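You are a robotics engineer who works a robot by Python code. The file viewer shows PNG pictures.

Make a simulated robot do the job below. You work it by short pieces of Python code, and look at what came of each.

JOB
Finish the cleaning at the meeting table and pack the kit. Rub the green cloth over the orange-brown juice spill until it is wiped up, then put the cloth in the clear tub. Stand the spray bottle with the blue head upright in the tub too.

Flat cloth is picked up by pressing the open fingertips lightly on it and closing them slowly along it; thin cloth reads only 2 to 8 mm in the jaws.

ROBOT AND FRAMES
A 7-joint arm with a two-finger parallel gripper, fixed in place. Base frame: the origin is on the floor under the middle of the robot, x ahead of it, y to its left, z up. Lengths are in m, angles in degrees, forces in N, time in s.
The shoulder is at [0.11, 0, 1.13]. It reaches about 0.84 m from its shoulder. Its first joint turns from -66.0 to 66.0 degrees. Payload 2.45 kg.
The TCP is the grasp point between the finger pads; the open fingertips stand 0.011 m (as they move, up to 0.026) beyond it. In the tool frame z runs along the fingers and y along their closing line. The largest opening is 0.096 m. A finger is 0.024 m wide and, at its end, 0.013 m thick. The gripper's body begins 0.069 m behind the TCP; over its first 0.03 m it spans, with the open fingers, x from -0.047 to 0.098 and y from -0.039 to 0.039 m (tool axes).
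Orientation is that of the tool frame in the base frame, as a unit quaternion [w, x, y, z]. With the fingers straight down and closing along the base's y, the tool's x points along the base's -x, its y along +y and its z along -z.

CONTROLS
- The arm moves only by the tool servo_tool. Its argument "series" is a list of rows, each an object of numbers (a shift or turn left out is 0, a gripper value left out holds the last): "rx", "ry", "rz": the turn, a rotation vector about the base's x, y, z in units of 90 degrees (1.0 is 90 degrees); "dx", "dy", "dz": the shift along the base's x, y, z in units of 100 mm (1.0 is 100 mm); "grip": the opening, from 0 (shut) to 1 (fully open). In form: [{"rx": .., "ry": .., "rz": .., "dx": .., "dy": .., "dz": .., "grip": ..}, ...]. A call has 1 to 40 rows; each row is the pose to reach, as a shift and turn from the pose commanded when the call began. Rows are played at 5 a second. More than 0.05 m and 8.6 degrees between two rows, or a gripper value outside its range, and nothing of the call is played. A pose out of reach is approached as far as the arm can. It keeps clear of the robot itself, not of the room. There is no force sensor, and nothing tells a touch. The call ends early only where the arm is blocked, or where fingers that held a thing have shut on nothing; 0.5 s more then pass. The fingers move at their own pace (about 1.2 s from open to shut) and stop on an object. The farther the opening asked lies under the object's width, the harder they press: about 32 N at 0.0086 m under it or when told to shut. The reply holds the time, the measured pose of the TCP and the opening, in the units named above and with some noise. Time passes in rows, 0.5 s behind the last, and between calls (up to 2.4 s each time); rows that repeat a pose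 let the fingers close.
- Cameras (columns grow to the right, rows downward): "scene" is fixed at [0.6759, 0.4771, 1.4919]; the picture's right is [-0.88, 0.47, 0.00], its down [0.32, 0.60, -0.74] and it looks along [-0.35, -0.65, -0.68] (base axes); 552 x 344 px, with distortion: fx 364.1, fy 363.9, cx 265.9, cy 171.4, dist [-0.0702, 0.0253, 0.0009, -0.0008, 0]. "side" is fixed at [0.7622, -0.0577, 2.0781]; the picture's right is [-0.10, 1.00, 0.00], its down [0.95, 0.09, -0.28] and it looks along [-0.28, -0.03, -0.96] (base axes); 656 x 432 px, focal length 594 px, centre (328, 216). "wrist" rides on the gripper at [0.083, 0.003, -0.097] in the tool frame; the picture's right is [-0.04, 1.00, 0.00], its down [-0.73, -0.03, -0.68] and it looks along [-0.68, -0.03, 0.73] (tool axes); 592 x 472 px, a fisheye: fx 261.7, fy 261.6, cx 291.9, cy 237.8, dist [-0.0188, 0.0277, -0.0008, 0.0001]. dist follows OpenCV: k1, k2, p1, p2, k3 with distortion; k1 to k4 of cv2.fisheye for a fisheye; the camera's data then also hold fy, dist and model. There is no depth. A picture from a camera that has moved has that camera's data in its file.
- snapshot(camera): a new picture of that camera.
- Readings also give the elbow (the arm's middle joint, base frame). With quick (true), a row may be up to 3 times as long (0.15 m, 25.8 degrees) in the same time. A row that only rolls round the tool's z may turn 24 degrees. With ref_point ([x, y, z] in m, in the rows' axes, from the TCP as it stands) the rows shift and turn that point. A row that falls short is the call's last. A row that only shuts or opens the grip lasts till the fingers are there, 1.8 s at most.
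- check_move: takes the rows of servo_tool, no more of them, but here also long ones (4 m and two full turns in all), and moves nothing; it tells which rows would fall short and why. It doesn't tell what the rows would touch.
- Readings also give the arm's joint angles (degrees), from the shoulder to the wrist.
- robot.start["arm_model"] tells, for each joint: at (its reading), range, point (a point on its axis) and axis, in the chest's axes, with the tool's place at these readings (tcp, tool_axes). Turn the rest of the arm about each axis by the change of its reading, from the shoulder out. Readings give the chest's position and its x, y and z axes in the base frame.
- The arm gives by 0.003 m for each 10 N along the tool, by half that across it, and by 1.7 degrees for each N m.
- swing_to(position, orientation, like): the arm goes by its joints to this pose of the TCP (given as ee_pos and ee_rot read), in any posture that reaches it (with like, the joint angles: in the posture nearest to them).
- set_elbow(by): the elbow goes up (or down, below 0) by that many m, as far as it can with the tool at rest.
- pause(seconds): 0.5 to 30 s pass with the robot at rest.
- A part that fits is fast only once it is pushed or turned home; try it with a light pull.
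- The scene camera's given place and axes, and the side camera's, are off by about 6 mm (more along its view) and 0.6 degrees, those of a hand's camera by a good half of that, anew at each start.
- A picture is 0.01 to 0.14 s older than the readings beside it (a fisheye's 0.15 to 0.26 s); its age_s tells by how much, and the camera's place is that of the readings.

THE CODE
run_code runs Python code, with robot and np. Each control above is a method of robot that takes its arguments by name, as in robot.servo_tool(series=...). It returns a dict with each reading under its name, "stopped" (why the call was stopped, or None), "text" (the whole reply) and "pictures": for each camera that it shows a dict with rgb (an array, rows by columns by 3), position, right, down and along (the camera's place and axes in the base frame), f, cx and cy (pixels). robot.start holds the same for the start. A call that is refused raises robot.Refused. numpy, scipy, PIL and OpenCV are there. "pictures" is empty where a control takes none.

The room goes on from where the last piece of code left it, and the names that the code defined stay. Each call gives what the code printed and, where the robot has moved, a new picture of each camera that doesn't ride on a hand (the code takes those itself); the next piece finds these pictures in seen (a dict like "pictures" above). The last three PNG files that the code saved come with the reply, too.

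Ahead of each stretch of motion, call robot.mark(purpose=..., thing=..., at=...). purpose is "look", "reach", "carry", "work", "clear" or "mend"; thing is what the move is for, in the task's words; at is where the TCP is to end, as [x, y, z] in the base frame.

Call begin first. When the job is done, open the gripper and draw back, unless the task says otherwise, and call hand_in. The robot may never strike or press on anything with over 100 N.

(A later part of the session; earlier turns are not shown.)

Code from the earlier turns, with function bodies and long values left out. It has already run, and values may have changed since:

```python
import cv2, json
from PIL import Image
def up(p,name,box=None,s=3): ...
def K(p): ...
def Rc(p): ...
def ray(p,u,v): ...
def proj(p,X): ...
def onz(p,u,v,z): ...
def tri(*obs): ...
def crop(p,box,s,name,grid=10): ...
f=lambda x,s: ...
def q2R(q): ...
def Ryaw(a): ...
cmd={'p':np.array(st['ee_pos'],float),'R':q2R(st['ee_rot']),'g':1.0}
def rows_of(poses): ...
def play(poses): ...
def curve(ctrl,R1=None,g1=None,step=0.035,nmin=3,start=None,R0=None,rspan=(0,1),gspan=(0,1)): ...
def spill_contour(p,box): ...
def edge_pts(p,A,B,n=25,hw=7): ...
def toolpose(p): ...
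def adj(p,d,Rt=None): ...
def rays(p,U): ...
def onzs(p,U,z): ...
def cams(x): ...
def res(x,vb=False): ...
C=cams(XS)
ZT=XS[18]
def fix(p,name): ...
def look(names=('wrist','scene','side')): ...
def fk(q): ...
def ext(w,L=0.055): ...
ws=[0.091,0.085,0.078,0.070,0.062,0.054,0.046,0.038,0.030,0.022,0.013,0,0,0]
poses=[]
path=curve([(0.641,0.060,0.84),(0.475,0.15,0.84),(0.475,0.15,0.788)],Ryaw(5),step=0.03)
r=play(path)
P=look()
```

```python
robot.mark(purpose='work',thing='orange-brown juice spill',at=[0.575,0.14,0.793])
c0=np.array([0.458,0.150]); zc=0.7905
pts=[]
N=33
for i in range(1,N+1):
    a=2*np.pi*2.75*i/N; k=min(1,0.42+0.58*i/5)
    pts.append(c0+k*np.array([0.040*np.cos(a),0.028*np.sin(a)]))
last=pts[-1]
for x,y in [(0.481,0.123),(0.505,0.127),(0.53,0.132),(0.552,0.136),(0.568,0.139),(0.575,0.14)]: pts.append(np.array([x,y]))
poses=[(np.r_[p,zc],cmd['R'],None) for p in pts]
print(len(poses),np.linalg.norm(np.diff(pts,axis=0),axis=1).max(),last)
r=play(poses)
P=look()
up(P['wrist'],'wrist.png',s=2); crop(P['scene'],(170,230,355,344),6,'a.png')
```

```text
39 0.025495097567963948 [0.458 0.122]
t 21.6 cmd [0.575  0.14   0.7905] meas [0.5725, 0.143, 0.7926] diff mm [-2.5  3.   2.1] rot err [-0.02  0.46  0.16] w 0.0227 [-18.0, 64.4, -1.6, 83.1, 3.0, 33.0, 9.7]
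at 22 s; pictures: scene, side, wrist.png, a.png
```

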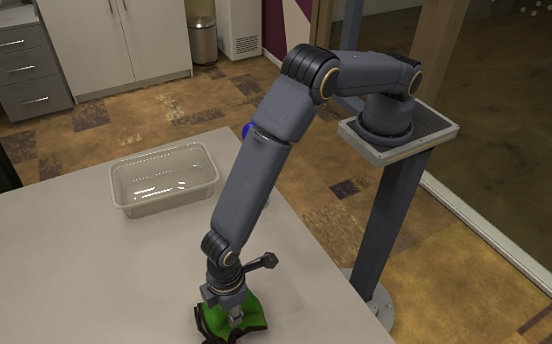

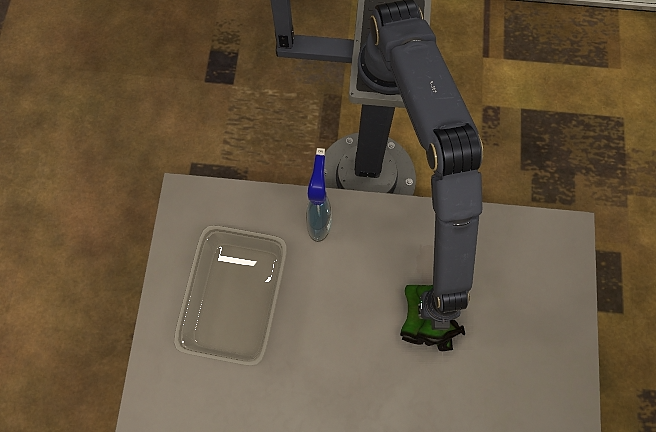

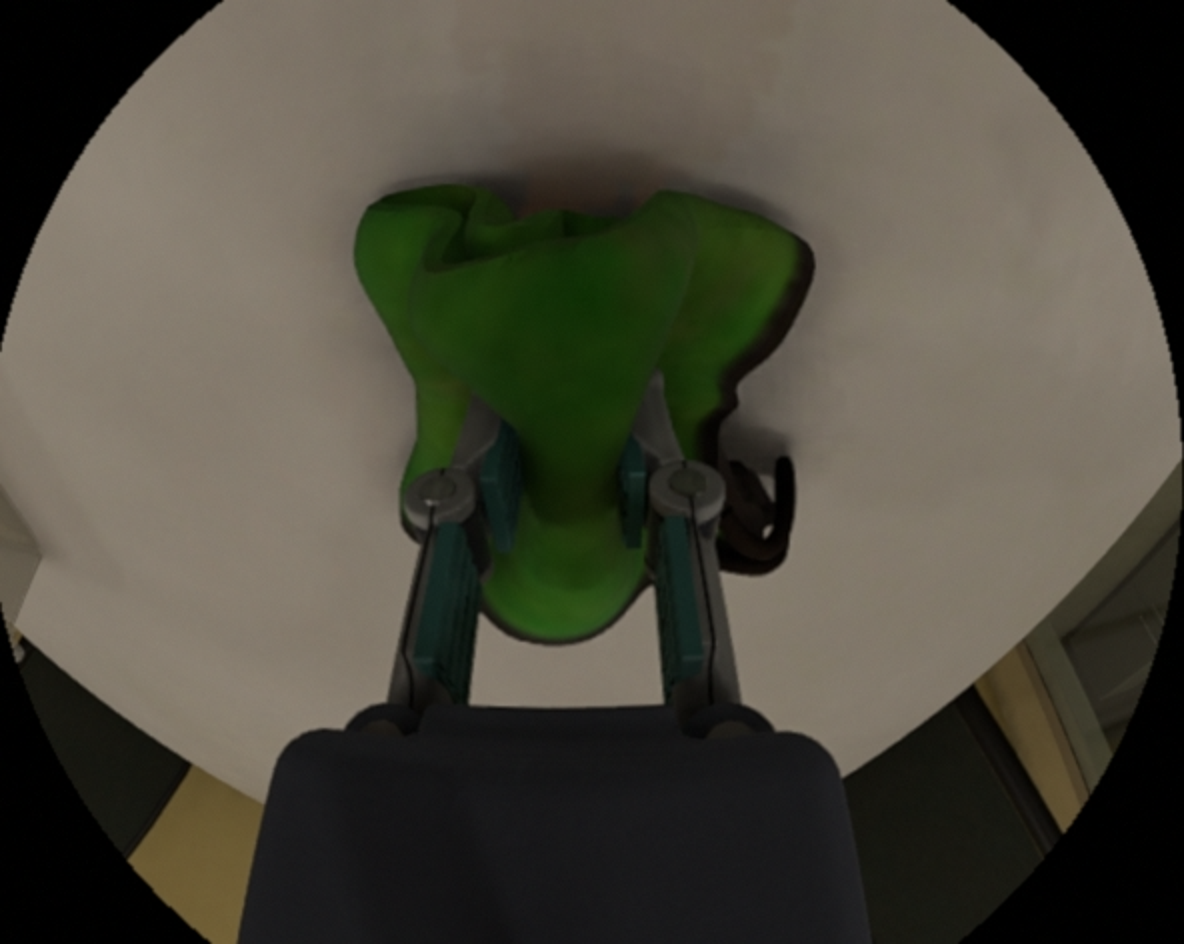

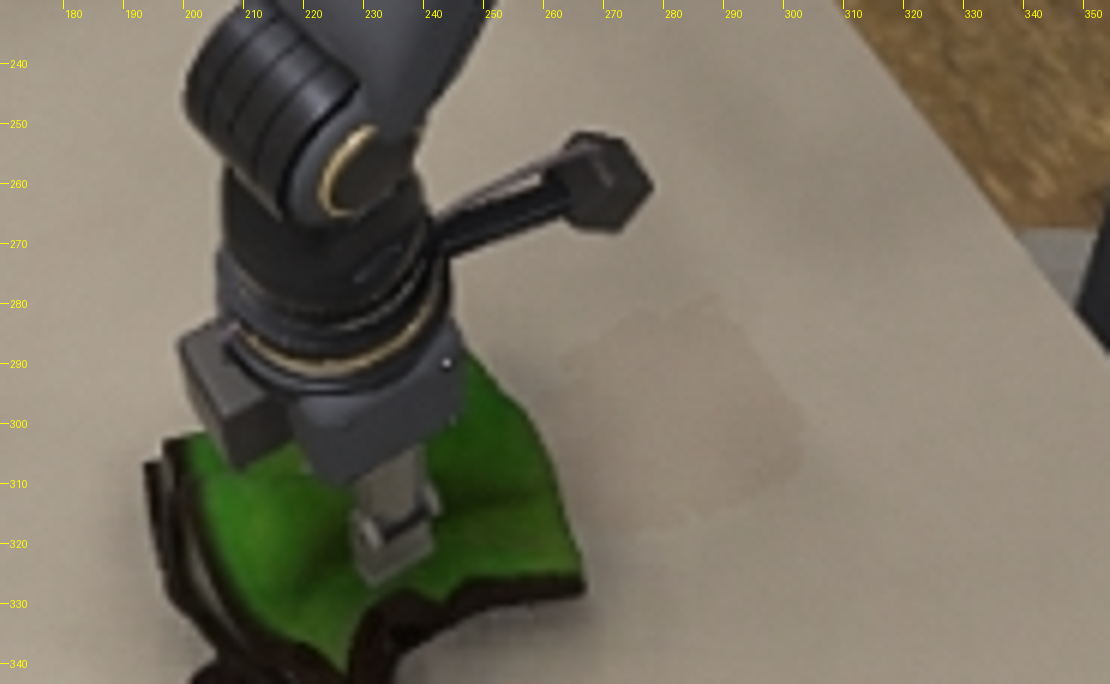

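```python
def avg(c,n=6):
    ps=[robot.snapshot(camera=c)['pictures'][c] for i in range(n)]
    q=fix(ps[-1],c); q['rgb']=np.mean([p['rgb'].astype(float) for p in ps],0); return q
GX=np.arange(0.32,0.68,0.001); GY=np.arange(0.0,0.32,0.001)
def ortho(p,z=None,GX=GX,GY=GY):
    X,Y=np.meshgrid(GX,GY,indexing='ij'); U=proj(p,np.c_[X.ravel(),Y.ravel(),np.full(X.size,ZT if z is None else z)])
    return cv2.remap(p['rgb'].astype(np.float32),U[:,0].reshape(X.shape).astype(np.float32),U[:,1].reshape(X.shape).astype(np.float32),cv2.INTER_LINEAR)
def chroma(o): 
    o=cv2.GaussianBlur(o,(0,0),1.5)+1; return np.log(o[...,0]/o[...,2])
def filmmap(name='film.png'):
    from PIL import ImageDraw
    ims=[];out={}
    for c,ref in (('scene',C['sc']),('side',C['sd']),('wrist',None)):
        o=ortho(avg(c)); d=chroma(o)
        if ref is not None:
            d0=chroma(ortho(ref)); d=d-np.median(d0[20:80,20:300])
            d-=np.median(d[20:200,10:70])
        else:
            m=(o.min(2)>70); d-=np.median(d[m]) if m.any() else 0
        out[c]=d
        g=np.clip(d/0.16*200+50,0,255).astype(np.uint8); im=Image.fromarray(cv2.applyColorMap(g,cv2.COLORMAP_VIRIDIS)[...,::-1].copy()).resize((480,540))
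        dr=ImageDraw.Draw(im)
        for x in np.arange(0.35,0.68,0.05): dr.text((0,(x-0.32)*1500-5),'-%.2f'%x,fill='white')
        for y in np.arange(0.05,0.32,0.05): dr.text((y*1500,0),'|%.2f'%y,fill='white')
        ims.append(np.array(im))
    Image.fromarray(np.hstack(ims)).save(name); return out
F=filmmap()
print(F['scene'][100:160,120:180].mean(), (chroma(ortho(C['sc']))[120:160,130:170].mean()-np.median(chroma(ortho(C['sc'])))))
```

```text
0.029578604 0.9123572
at 22 s; pictures: film.png
```

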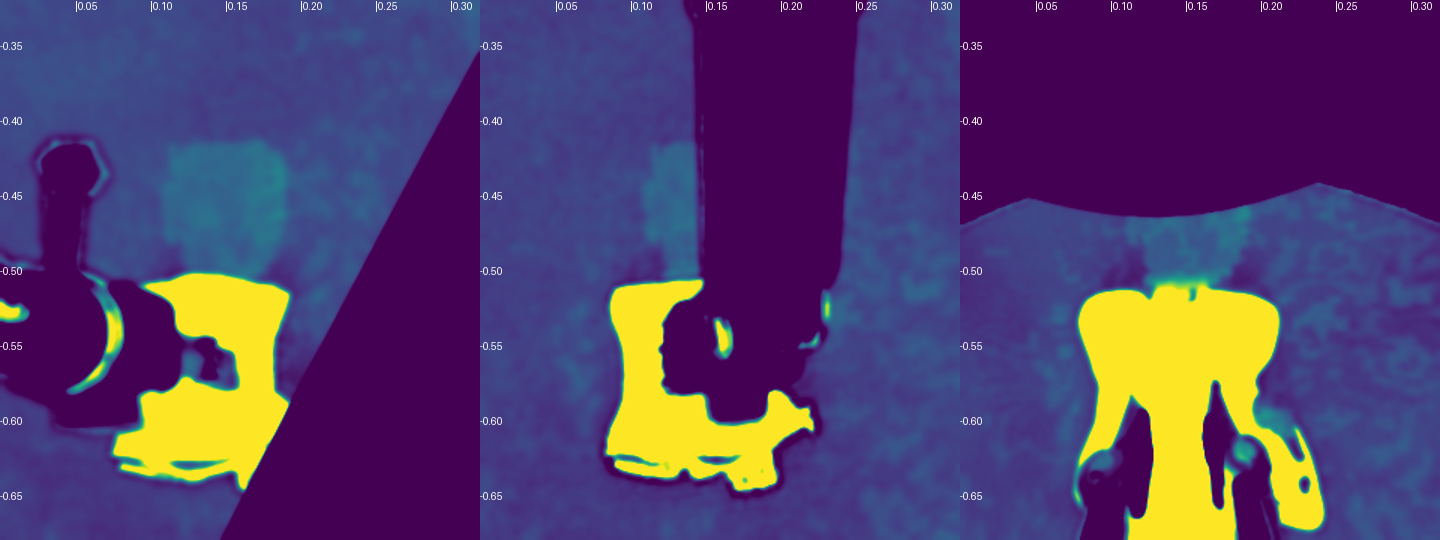

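```python
robot.mark(purpose='work',thing='orange-brown juice spill',at=[0.415,0.15,0.79])
zc=0.786
N=36; poses=[]
for i in range(1,N+1):
    x=0.575-(0.575-0.415)*np.interp(i/N,[0,0.15,1],[0,0.22,1]); y=0.150+0.042*np.sin(2*np.pi*i/9)-0.01*max(0,1-i/3)
    poses.append((np.array([x,y,zc]),cmd['R'],None))
r=play(poses)
P=look(('wrist',)); up(P['wrist'],'wrist.png',s=2)
if r['stopped'] is None and r['gripper_width']>0.015 and r['ee_pos'][2]-zc<0.012:
    robot.mark(purpose='work',thing='orange-brown juice spill',at=[0.535,0.025,0.795])
    poses=[]; N=31
    for i in range(1,N+1):
        x=0.415+(0.525-0.415)*i/N; y=0.150+0.042*np.sin(2*np.pi*i/9)
        poses.append((np.array([x,y,zc]),cmd['R'],None))
    for x,y,z in [(0.527,0.136,zc),(0.529,0.108,zc),(0.531,0.081,0.788),(0.533,0.056,0.791),(0.534,0.036,0.793),(0.535,0.025,0.794)]:
        poses.append((np.array([x,y,z]),cmd['R'],None))
    r=play(poses)
    P=look(); crop(P['scene'],(170,230,355,344),6,'a.png')
    F=filmmap()
```

```text
t 30.1 cmd [0.415 0.15  0.786] meas [0.4156, 0.1495, 0.7913] diff mm [ 0.6 -0.5  5.3] rot err [-0.46 -0.02  0.04] w 0.0227 [-27.7, 53.6, -1.5, 119.2, 6.4, 7.5, 15.5]
t 37.9 cmd [0.535 0.025 0.794] meas [0.5341, 0.0268, 0.7948] diff mm [-0.9  1.8  0.8] rot err [0.22 0.24 0.16] w 0.0227 [-3.5, 58.2, 0.0, 99.8, 0.5, 22.3, -2.1]
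at 38 s; pictures: scene, side, wrist.png, a.png, film.png
```

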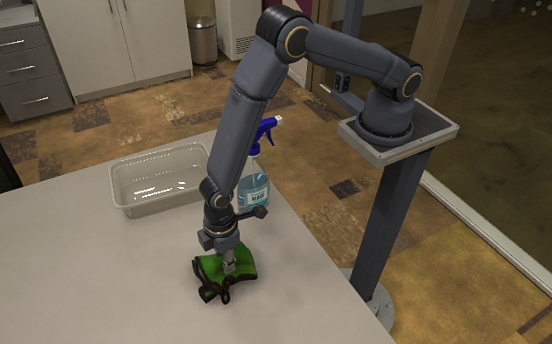

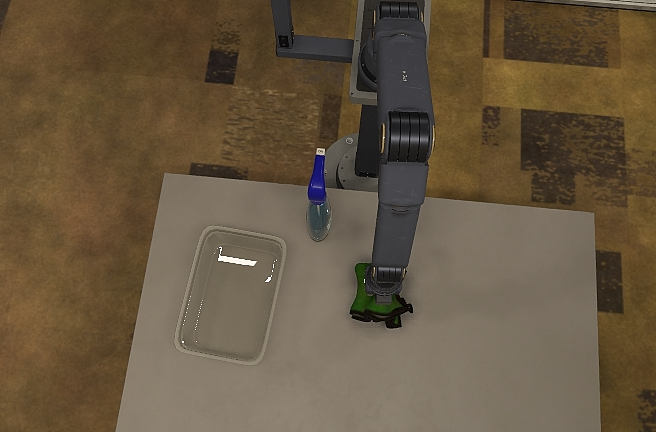

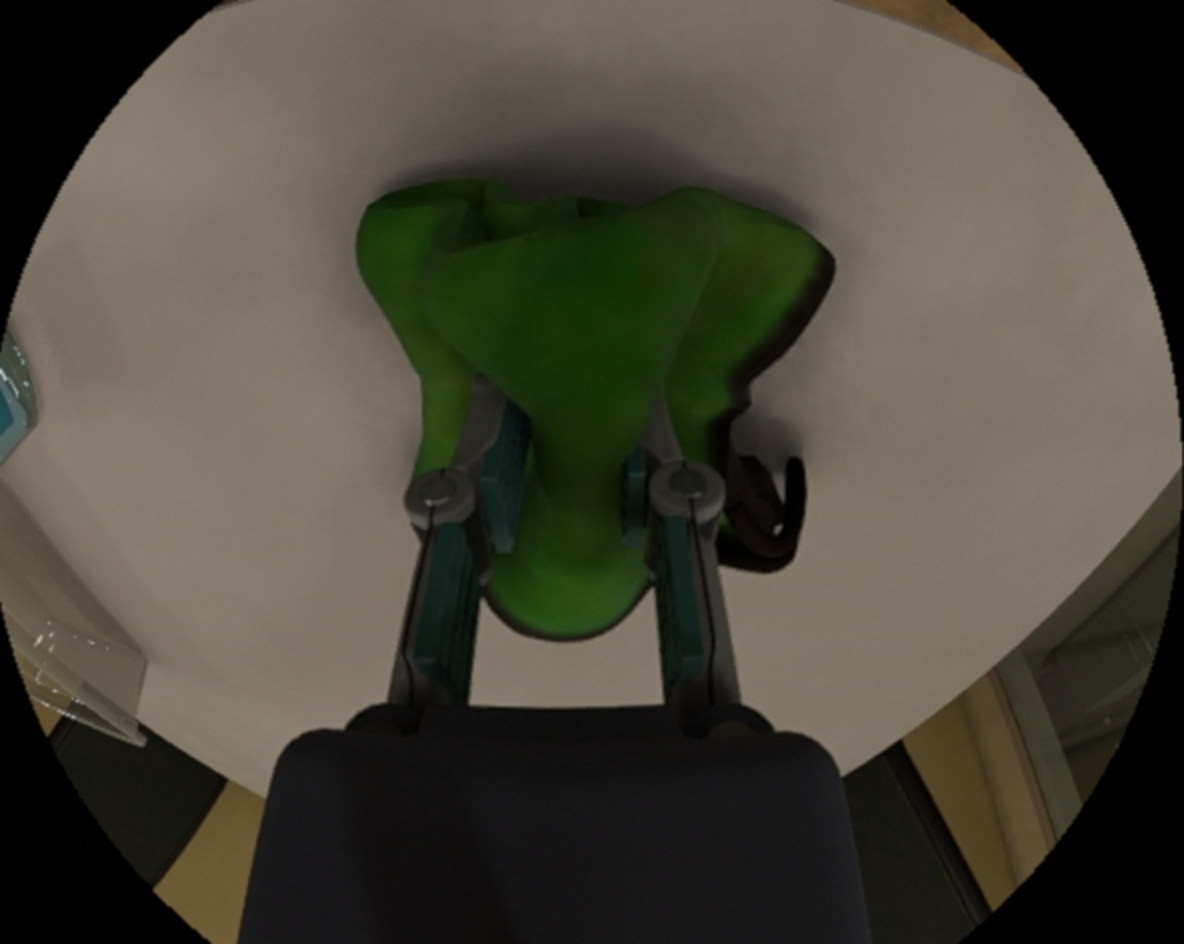

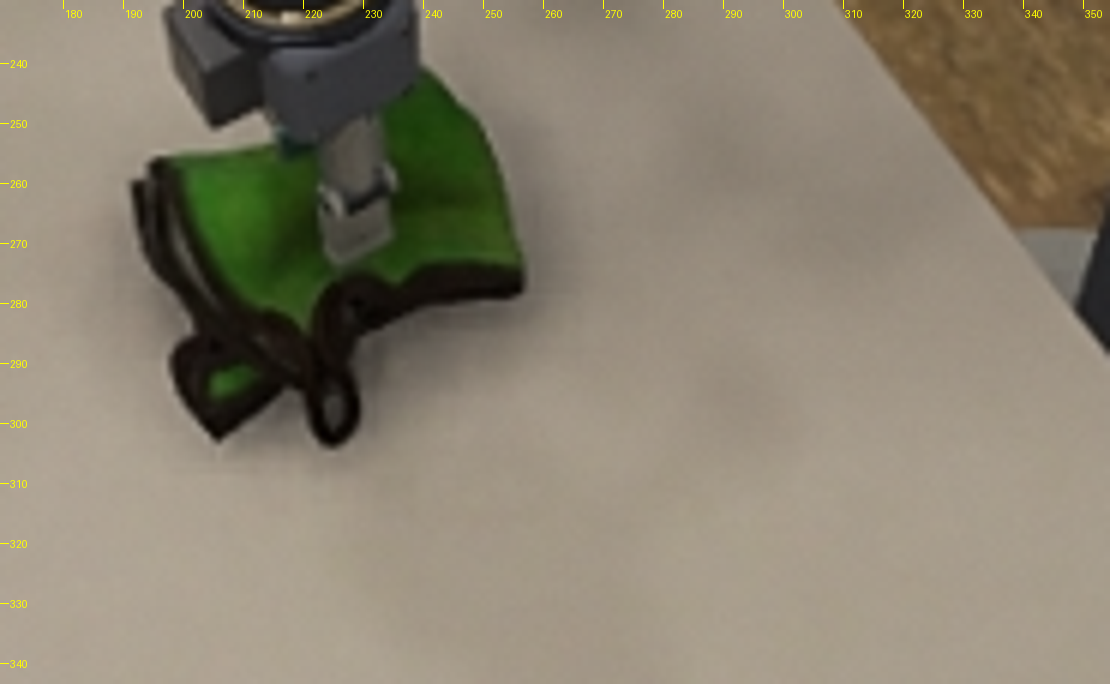

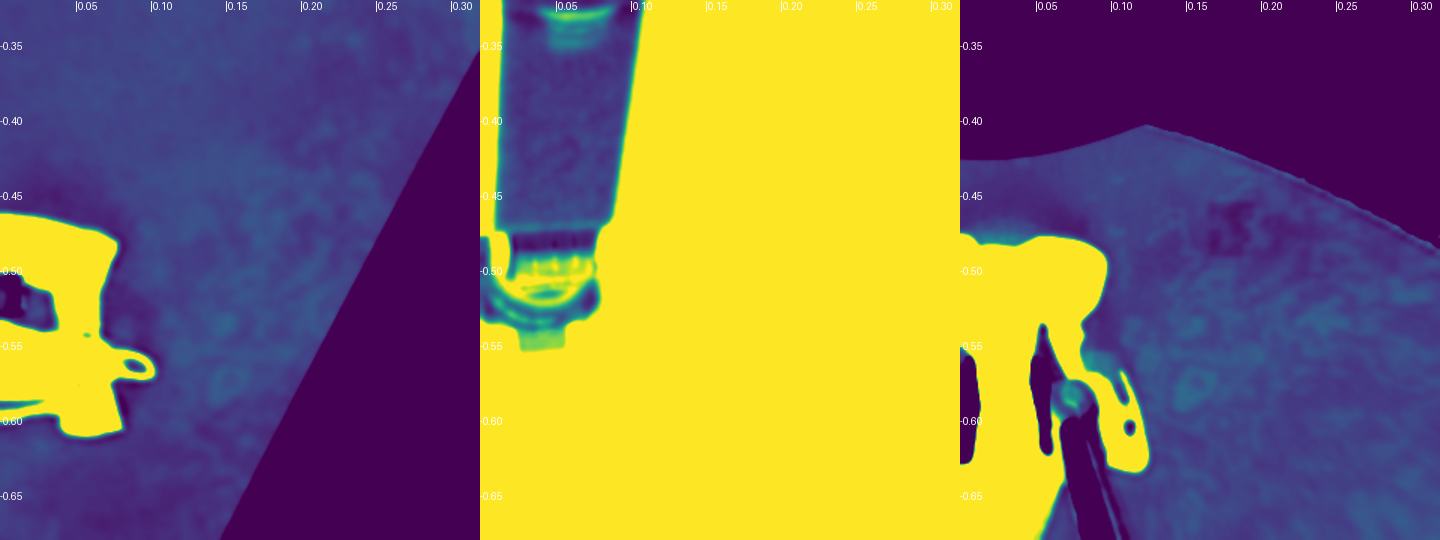

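```python
A={c:avg(c,10) for c in ('scene','side','wrist')}
def vis(d,sc_=0.06): return cv2.resize(cv2.applyColorMap(np.clip(d/sc_*128+128,0,255).astype(np.uint8),cv2.COLORMAP_VIRIDIS)[...,::-1],None,fx=1.3,fy=1.3)
rowsI=[]
for c,ref in (('scene',C['sc']),('side',C['sd'])):
    a=chroma(ortho(A[c])); b=chroma(ortho(ref)); a-=np.median(a[40:80,120:250]); b-=np.median(b[40:80,120:250])
    l=np.log(cv2.GaussianBlur(ortho(A[c]).mean(2),(0,0),1)+1); l-=np.median(l[40:200,120:250])
    rowsI.append(np.hstack([vis(a),vis(b),vis(l,0.12)]))
    print(c,'inside',a[100:180,115:185].mean(),'ring',a[100:180,200:230].mean(),a[60:85,115:185].mean())
Image.fromarray(np.vstack(rowsI)).save('film.png')
o=A['wrist']['rgb'][0:300,330:592]; o=np.clip((o-np.median(o[60:200,100:200].reshape(-1,3),0))*5+128,0,255).astype(np.uint8); up(o,'w2.png',s=3)
up(P['wrist'],'wrist.png',s=2)
```

```text
scene inside 0.0087912455 ring 0.00250357 0.002734261
side inside 0.0077388315 ring 0.0054021603 0.0009879319
at 38 s; pictures: film.png, w2.png, wrist.png
```

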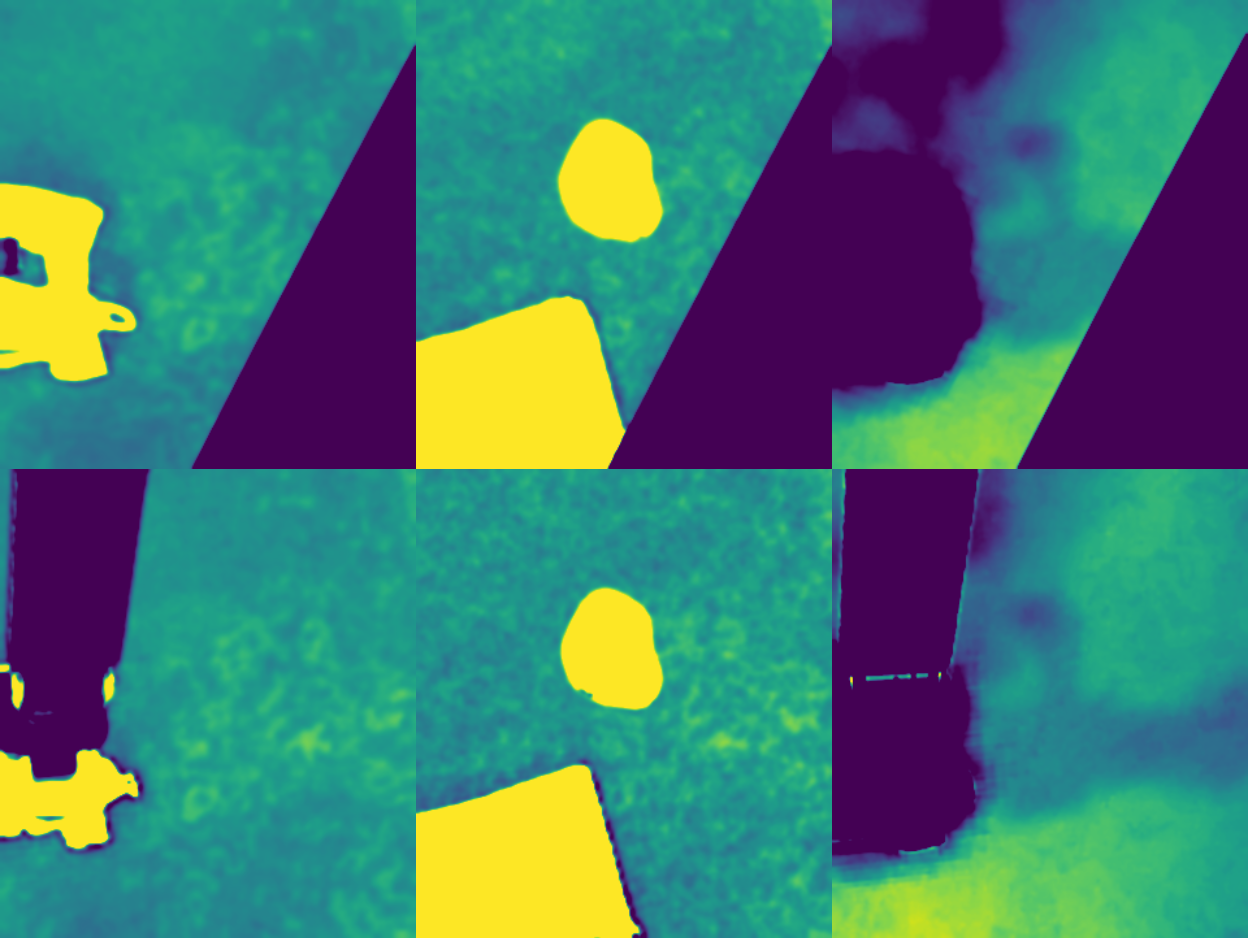

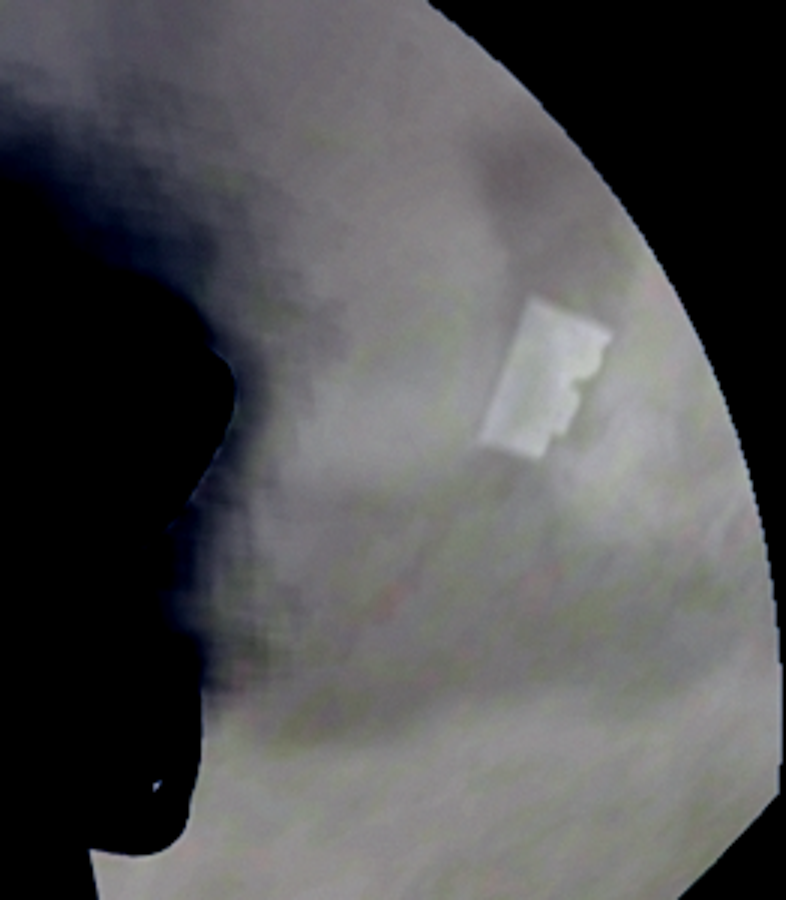

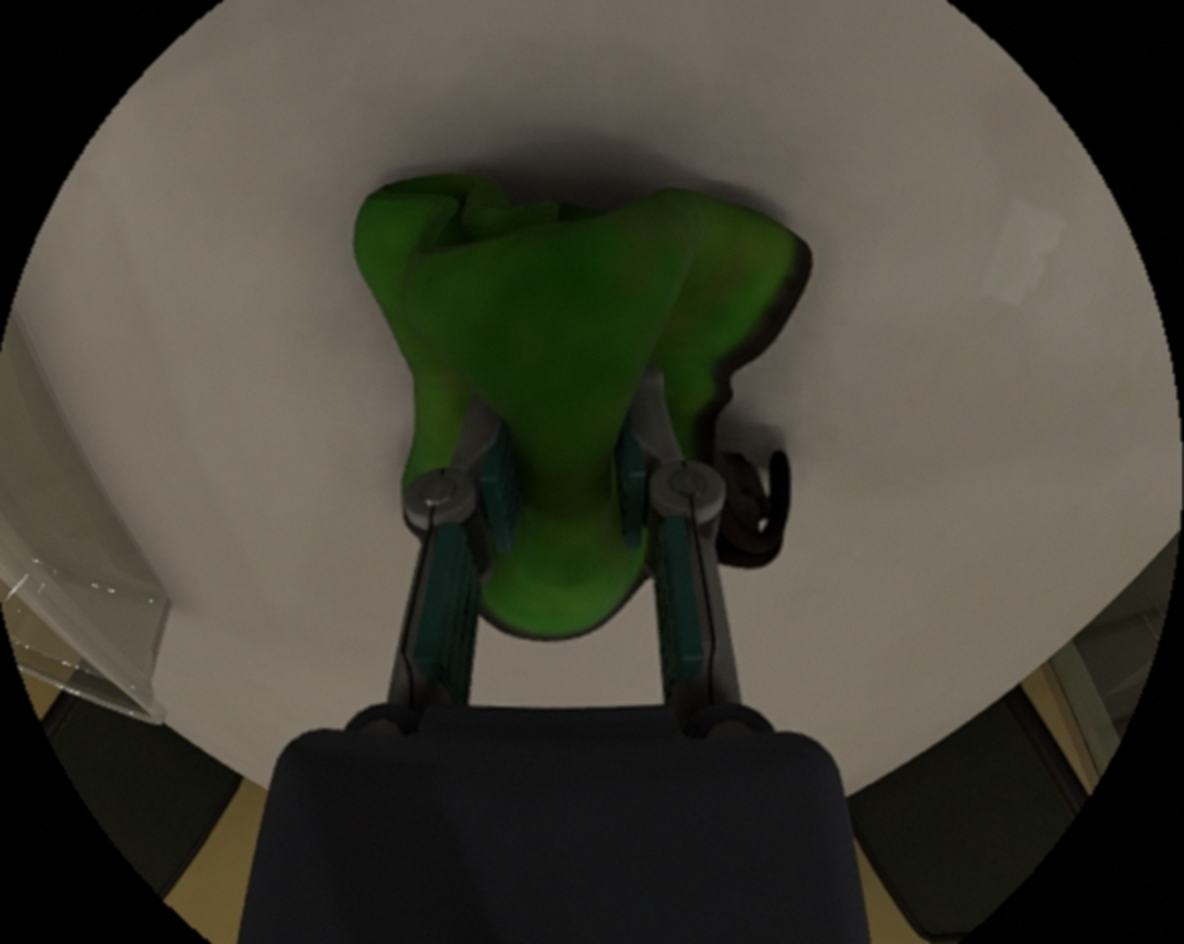

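```python
rowsI=[]
for c,ref in (('scene',C['sc']),('side',C['sd'])):
    l=np.log(cv2.GaussianBlur(ortho(A[c]).mean(2),(0,0),1)+1); l-=np.median(l[40:140,200:250])
    l0=np.log(cv2.GaussianBlur(ortho(ref).mean(2),(0,0),1)+1); l0-=np.median(l0[40:140,200:250])
    rowsI.append(np.hstack([vis(l,0.1),vis(l0,0.1),vis(l-l0,0.05)]))
Image.fromarray(np.vstack(rowsI)).save('film.png')
print('rim outer',onzs(C['sd'],[(203,223),(288,238),(258,368),(171,352)],0.821).round(3))
print('floor sd',onzs(C['sd'],[(217,242.5),(278,254),(192,346),(202,300),(195,329),(250,248.5),(230,353)],0.748).round(3))
print('floor sc',onzs(C['sc'],[(122,184),(200,165),(128,220),(213,197),(170,208.5)],0.747).round(3))
print('cloth',(onzs(C['sd'],[(356,263),(350,317),(362,323),(388,327),(401,327),(413,309),(402,272)],0.765)-[0.534,0.027,0]).round(3))
crop(C['sd'],(165,215,300,375),7,'b.png')
crop(P['side'],(335,250,425,340),9,'a.png')
```

```text
rim outer [[ 0.435 -0.37   0.821]
 [ 0.45  -0.181  0.821]
 [ 0.728 -0.209  0.821]
 [ 0.714 -0.391  0.821]]
floor sd [[ 0.459 -0.349  0.748]
 [ 0.471 -0.206  0.748]
 [ 0.694 -0.367  0.748]
 [ 0.593 -0.362  0.748]
 [ 0.658 -0.367  0.748]
 [ 0.465 -0.271  0.748]
 [ 0.701 -0.282  0.748]]
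floor sc [[ 0.691 -0.374  0.747]
 [ 0.46  -0.348  0.747]
 [ 0.705 -0.229  0.747]
 [ 0.475 -0.204  0.747]
 [ 0.594 -0.218  0.747]]
cloth [[-0.056 -0.055  0.765]
 [ 0.065 -0.057  0.765]
 [ 0.075 -0.03   0.765]
 [ 0.078  0.027  0.765]
 [ 0.075  0.055  0.765]
 [ 0.034  0.079  0.765]
 [-0.046  0.049  0.765]]
at 38 s; pictures: film.png, b.png, a.png
```

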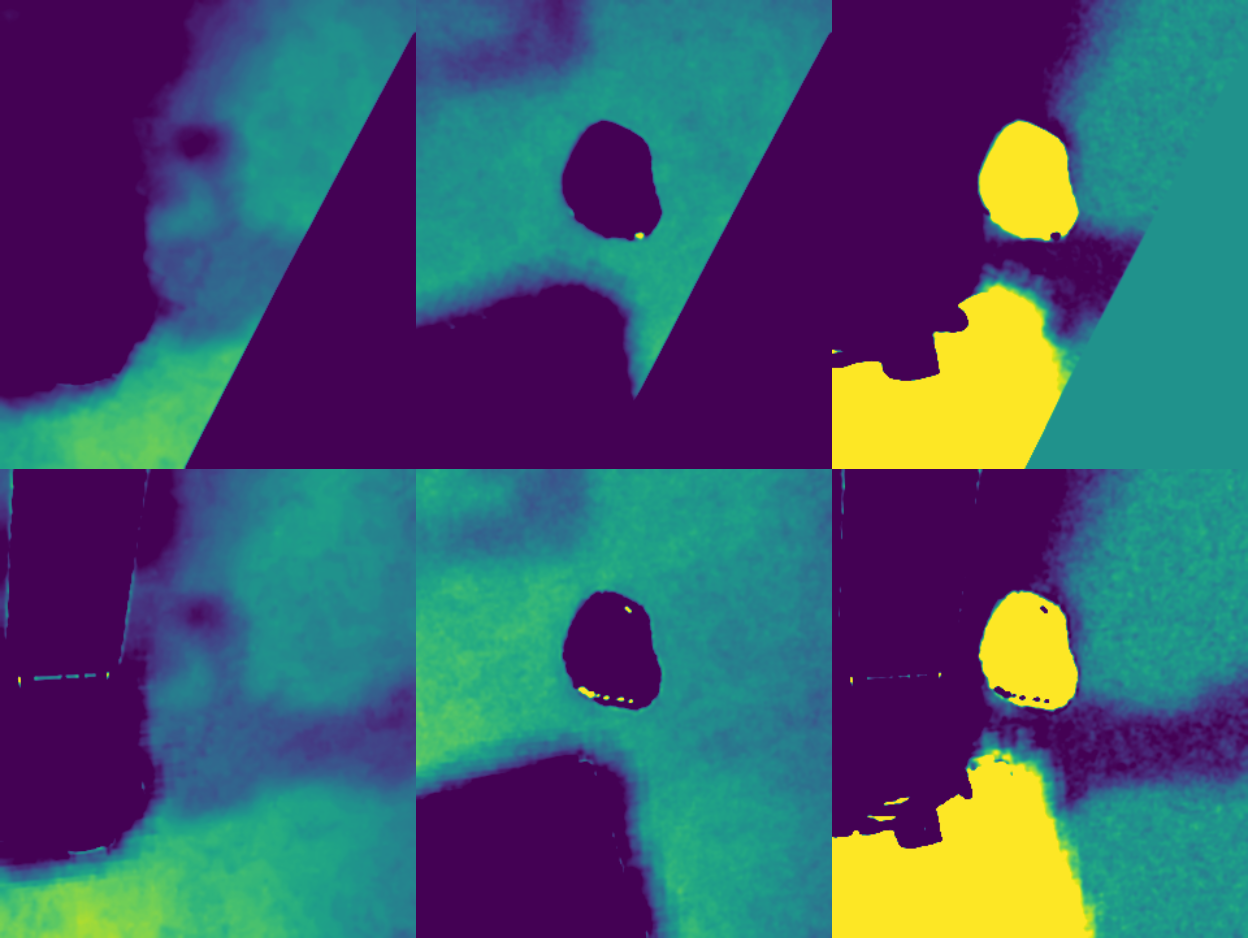

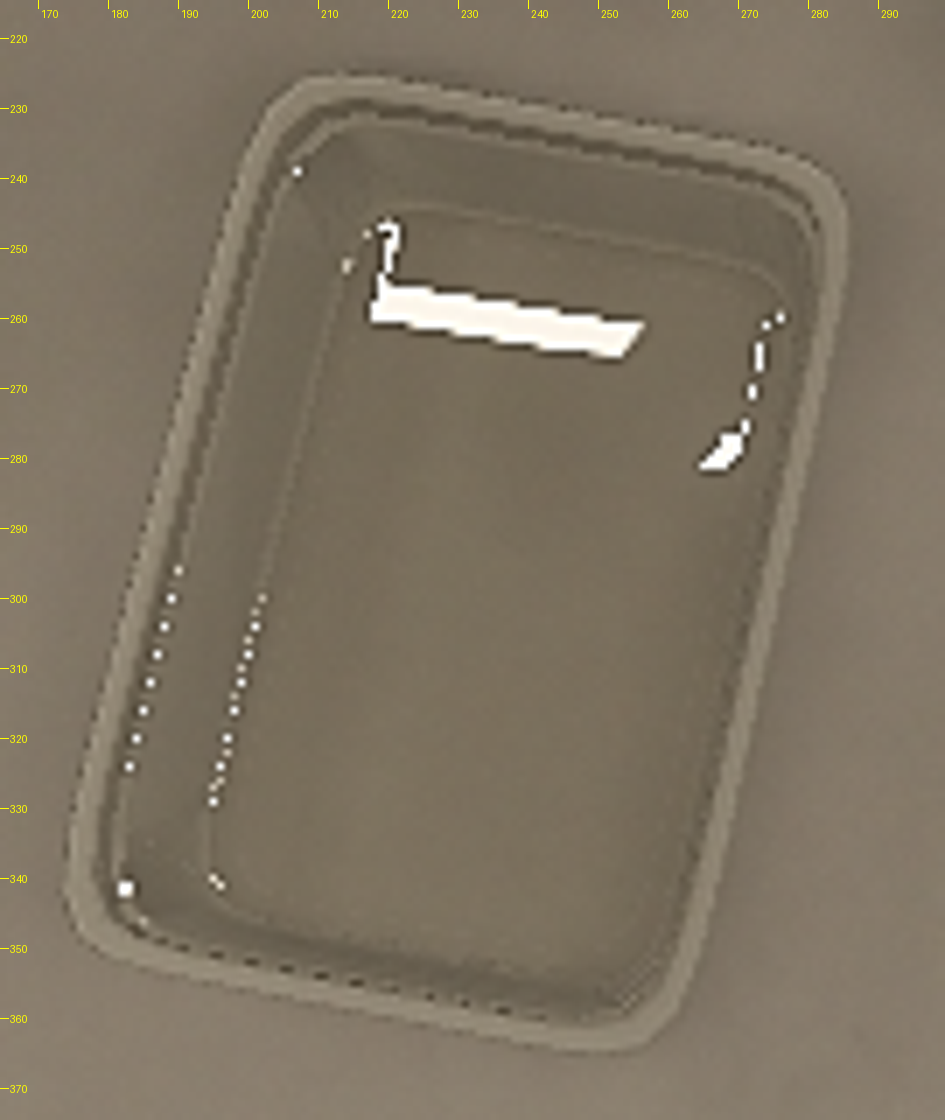

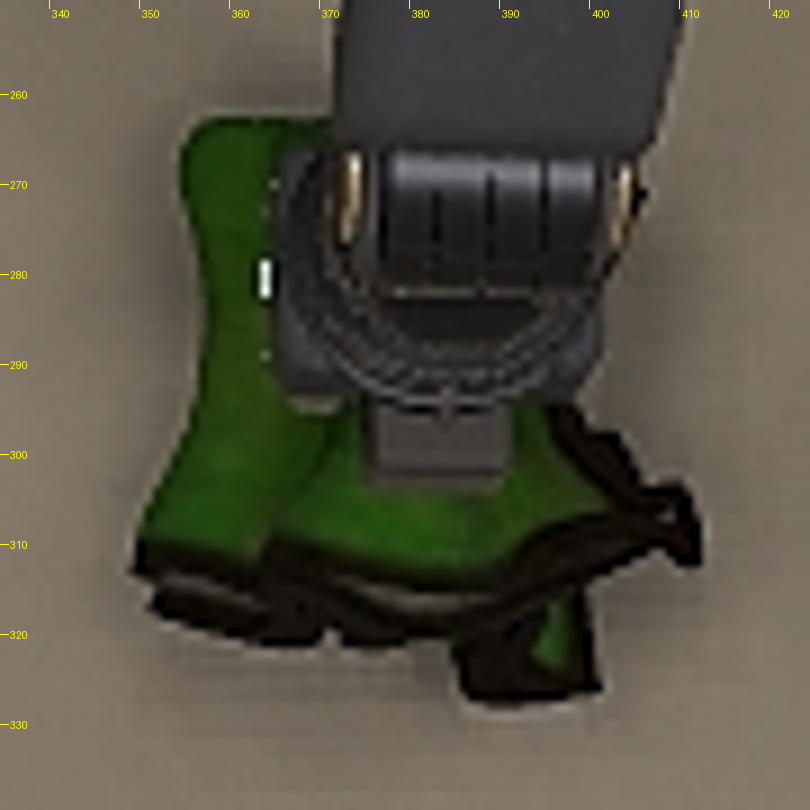

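```python
robot.mark(purpose='carry',thing='green cloth',at=[0.627,-0.297,0.80])
path=curve([(0.545,0.025,0.96),(0.60,-0.14,0.975),(0.627,-0.297,0.97),(0.627,-0.297,0.905)],Ryaw(-5),step=0.04)
print(robot.check_move(series=rows_of(path+[(np.array([0.627,-0.297,0.795]),Ryaw(-5),None)]))['text'])
r=play(path); print(r['elbow'])
P=look(); up(P['wrist'],'wrist.png',s=2); crop(P['scene'],(90,85,295,235),6,'a.png'); crop(P['side'],(155,215,300,375),6,'b.png')
```

```text
every row is in reach
t 41.6 cmd [ 0.627 -0.297  0.905] meas [0.6259, -0.2976, 0.9056] diff mm [-1.1 -0.6  0.6] rot err [0.35 0.1  0.41] w 0.0227 [29.2, 70.0, -2.3, 43.3, 2.6, 67.1, -26.5]
[0.3832, -0.1581, 1.213]
at 42 s; pictures: scene, side, wrist.png, a.png, b.png
```

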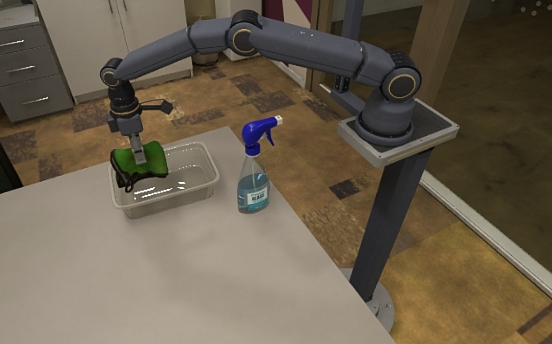

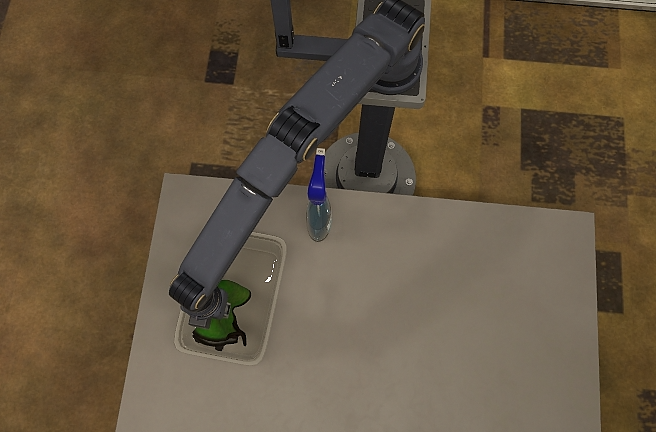

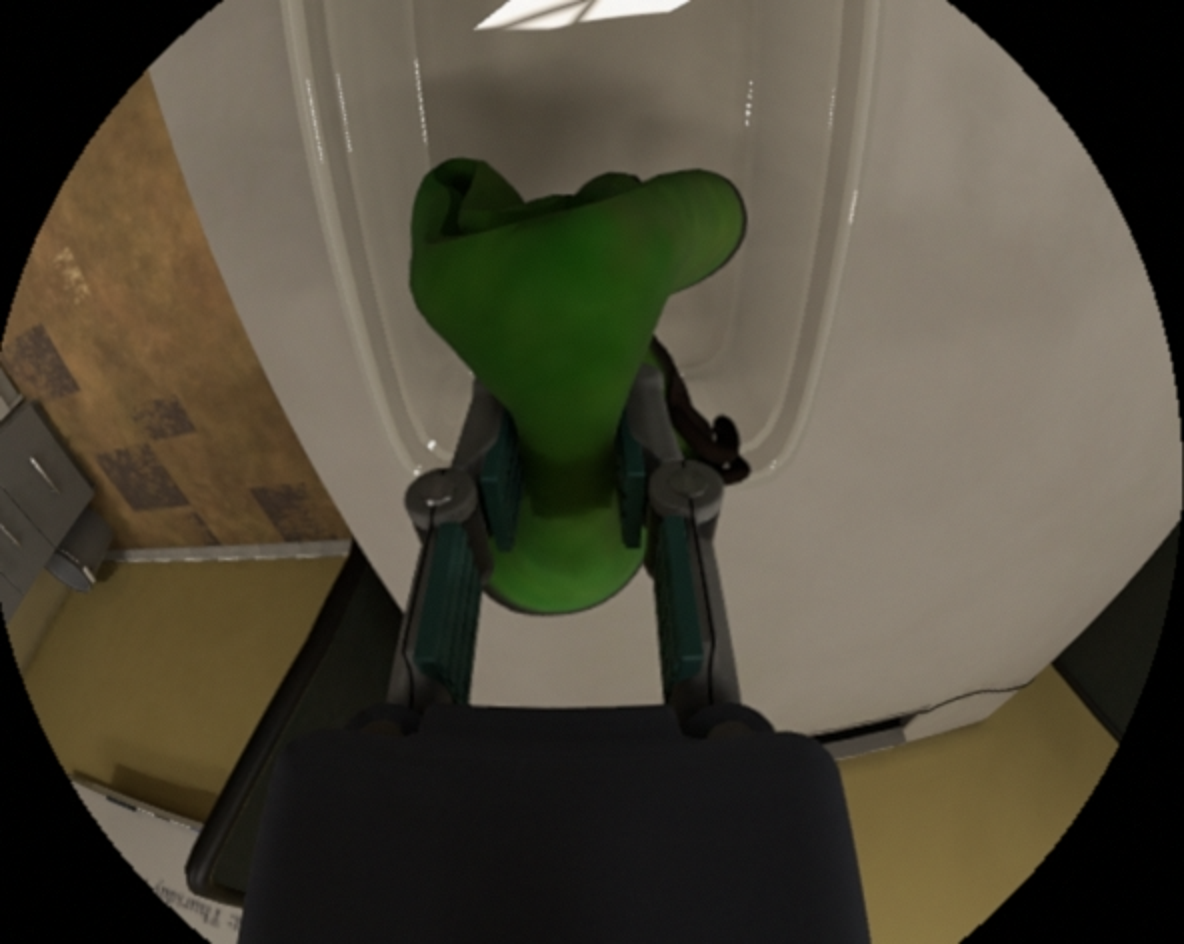

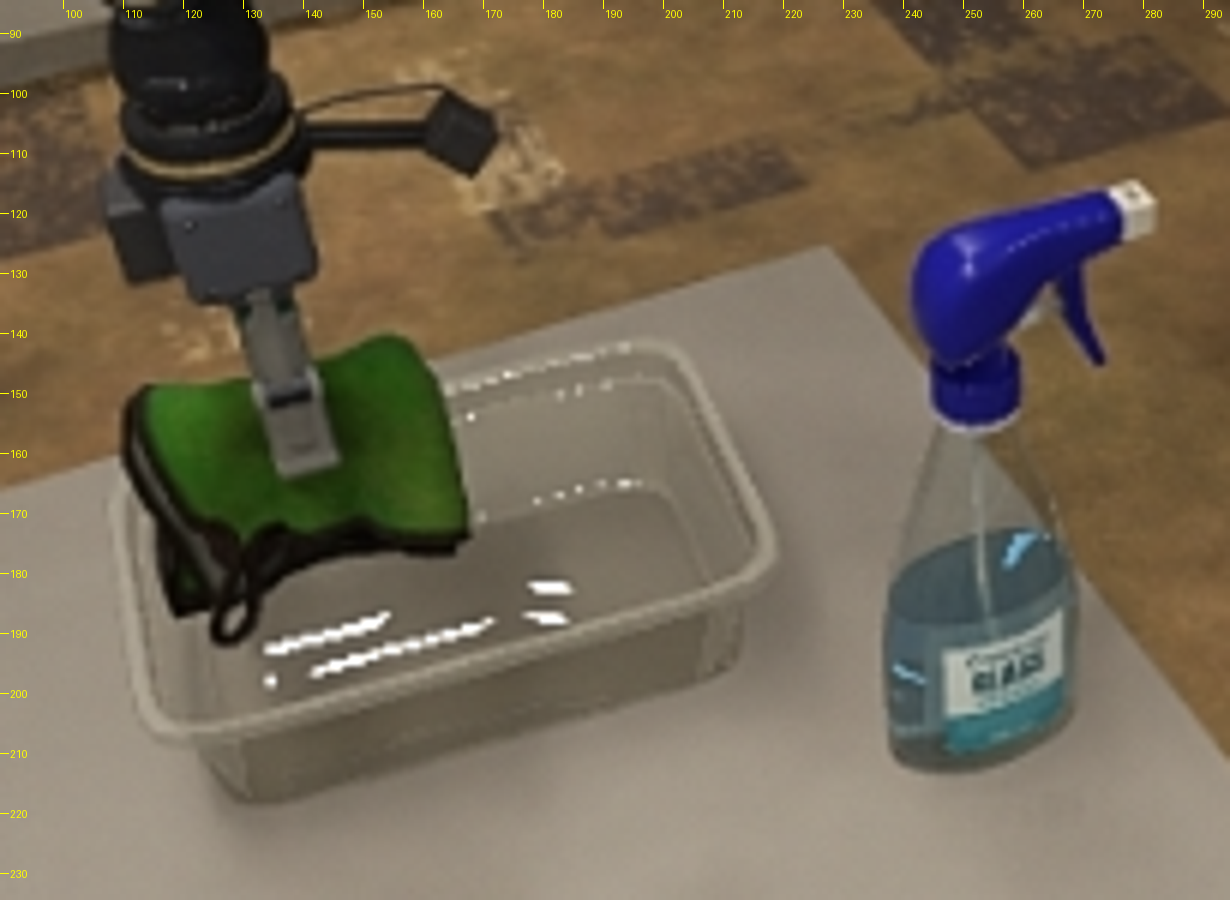

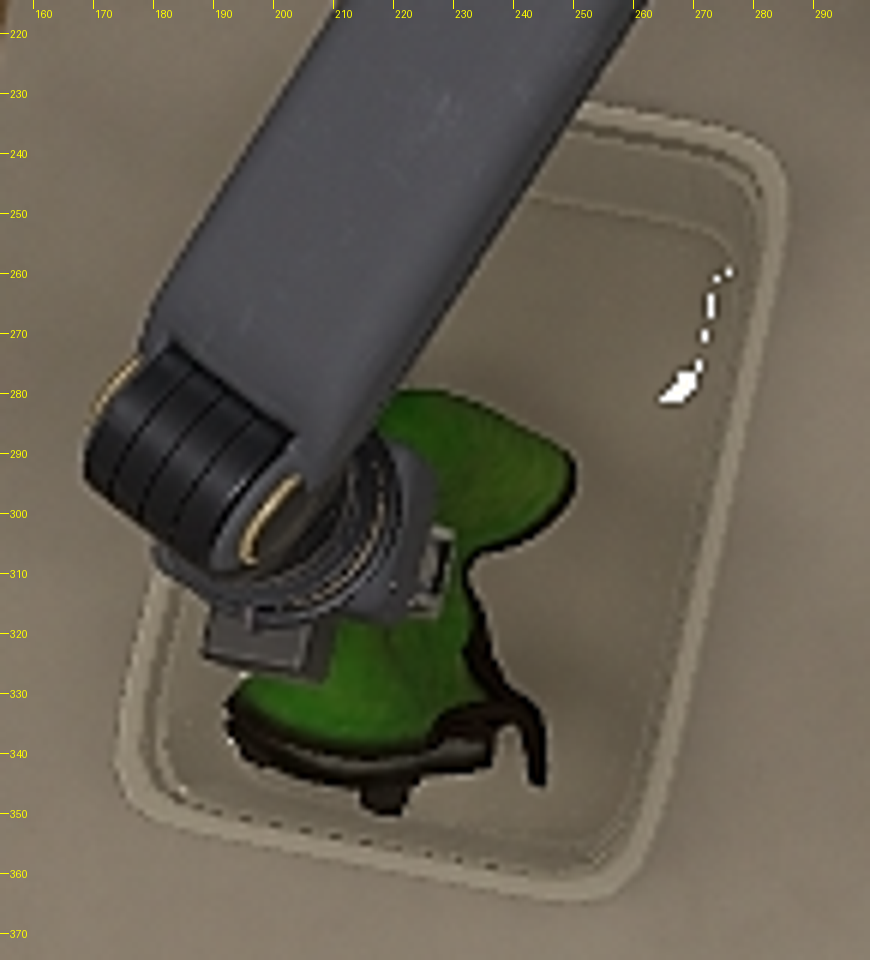

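```python
A={c:avg(c,10) for c in ('scene','side')}
GY2=np.arange(-0.06,0.28,0.001); rowsI=[]
for c,ref in (('scene',C['sc']),('side',C['sd'])):
    a=chroma(ortho(A[c],GY=GY2)); b=chroma(ortho(ref,GY=GY2)); a-=np.median(a[40:80,120:300]); b-=np.median(b[40:80,120:300])
    l=np.log(cv2.GaussianBlur(ortho(A[c],GY=GY2).mean(2),(0,0),1)+1); l-=np.median(l[40:200,120:300])
    rowsI.append(np.hstack([vis(a),vis(b),vis(l,0.12)]))
Image.fromarray(np.vstack(rowsI)).save('film.png')
print('collar mid',tri((C['sc'],252,149),(C['w0'],488,189.5)),tri((C['sc'],252,149),(C['w0'],488,189.5),(C['sd'],317,194)))
print('head mid',tri((C['sc'],251,133),(C['w0'],508,211),(C['sd'],316,188)))
print('liquid surface mid',tri((C['sc'],252.7,180.5),(C['w0'],453.5,153),(C['sd'],318.5,212)))
print('trigger tip',tri((C['sc'],273,145),(C['w0'],498,153.5)))
for z in (0.98,1.0): print('head sides',z,onzs(C['sd'],[(307.5,192),(324.7,193),(316,201),(315,155),(324,155)],z).round(4).tolist())
print('body',onzs(C['sd'],[(305.7,218),(331,218),(317,241)],0.79).round(4))
crop(A['scene']|{'rgb':A['scene']['rgb'].astype(np.uint8)},(225,105,295,220),9,'a.png')
crop(A['side']|{'rgb':A['side']['rgb'].astype(np.uint8)},(290,140,345,250),9,'b.png')
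```

```text
collar mid (array([ 0.39  , -0.1207,  0.9479]), [0.0005, 0.0005]) (array([ 0.3886, -0.1213,  0.9486]), [0.002, 0.0006, 0.0024])
head mid (array([ 0.3905, -0.1206,  0.9959]), [0.0018, 0.0018, 0.0011])
liquid surface mid (array([ 0.389 , -0.121 ,  0.8421]), [0.0021, 0.0024, 0.0022])
trigger tip (array([ 0.3364, -0.1194,  0.9412]), [0.0013, 0.0013])
head sides 0.98 [[0.3944, -0.1382, 0.98], [0.3931, -0.1048, 0.98], [0.411, -0.1198, 0.98], [0.3161, -0.132, 0.98], [0.3143, -0.1143, 0.98]]
head sides 1.0 [[0.4011, -0.1367, 1.0], [0.3998, -0.1039, 1.0], [0.4174, -0.1186, 1.0], [0.3243, -0.1306, 1.0], [0.3225, -0.1132, 1.0]]
body [[ 0.3921 -0.1497  0.79  ]
 [ 0.3864 -0.0931  0.79  ]
 [ 0.4425 -0.1187  0.79  ]]
at 43 s; pictures: film.png, a.png, b.png
```

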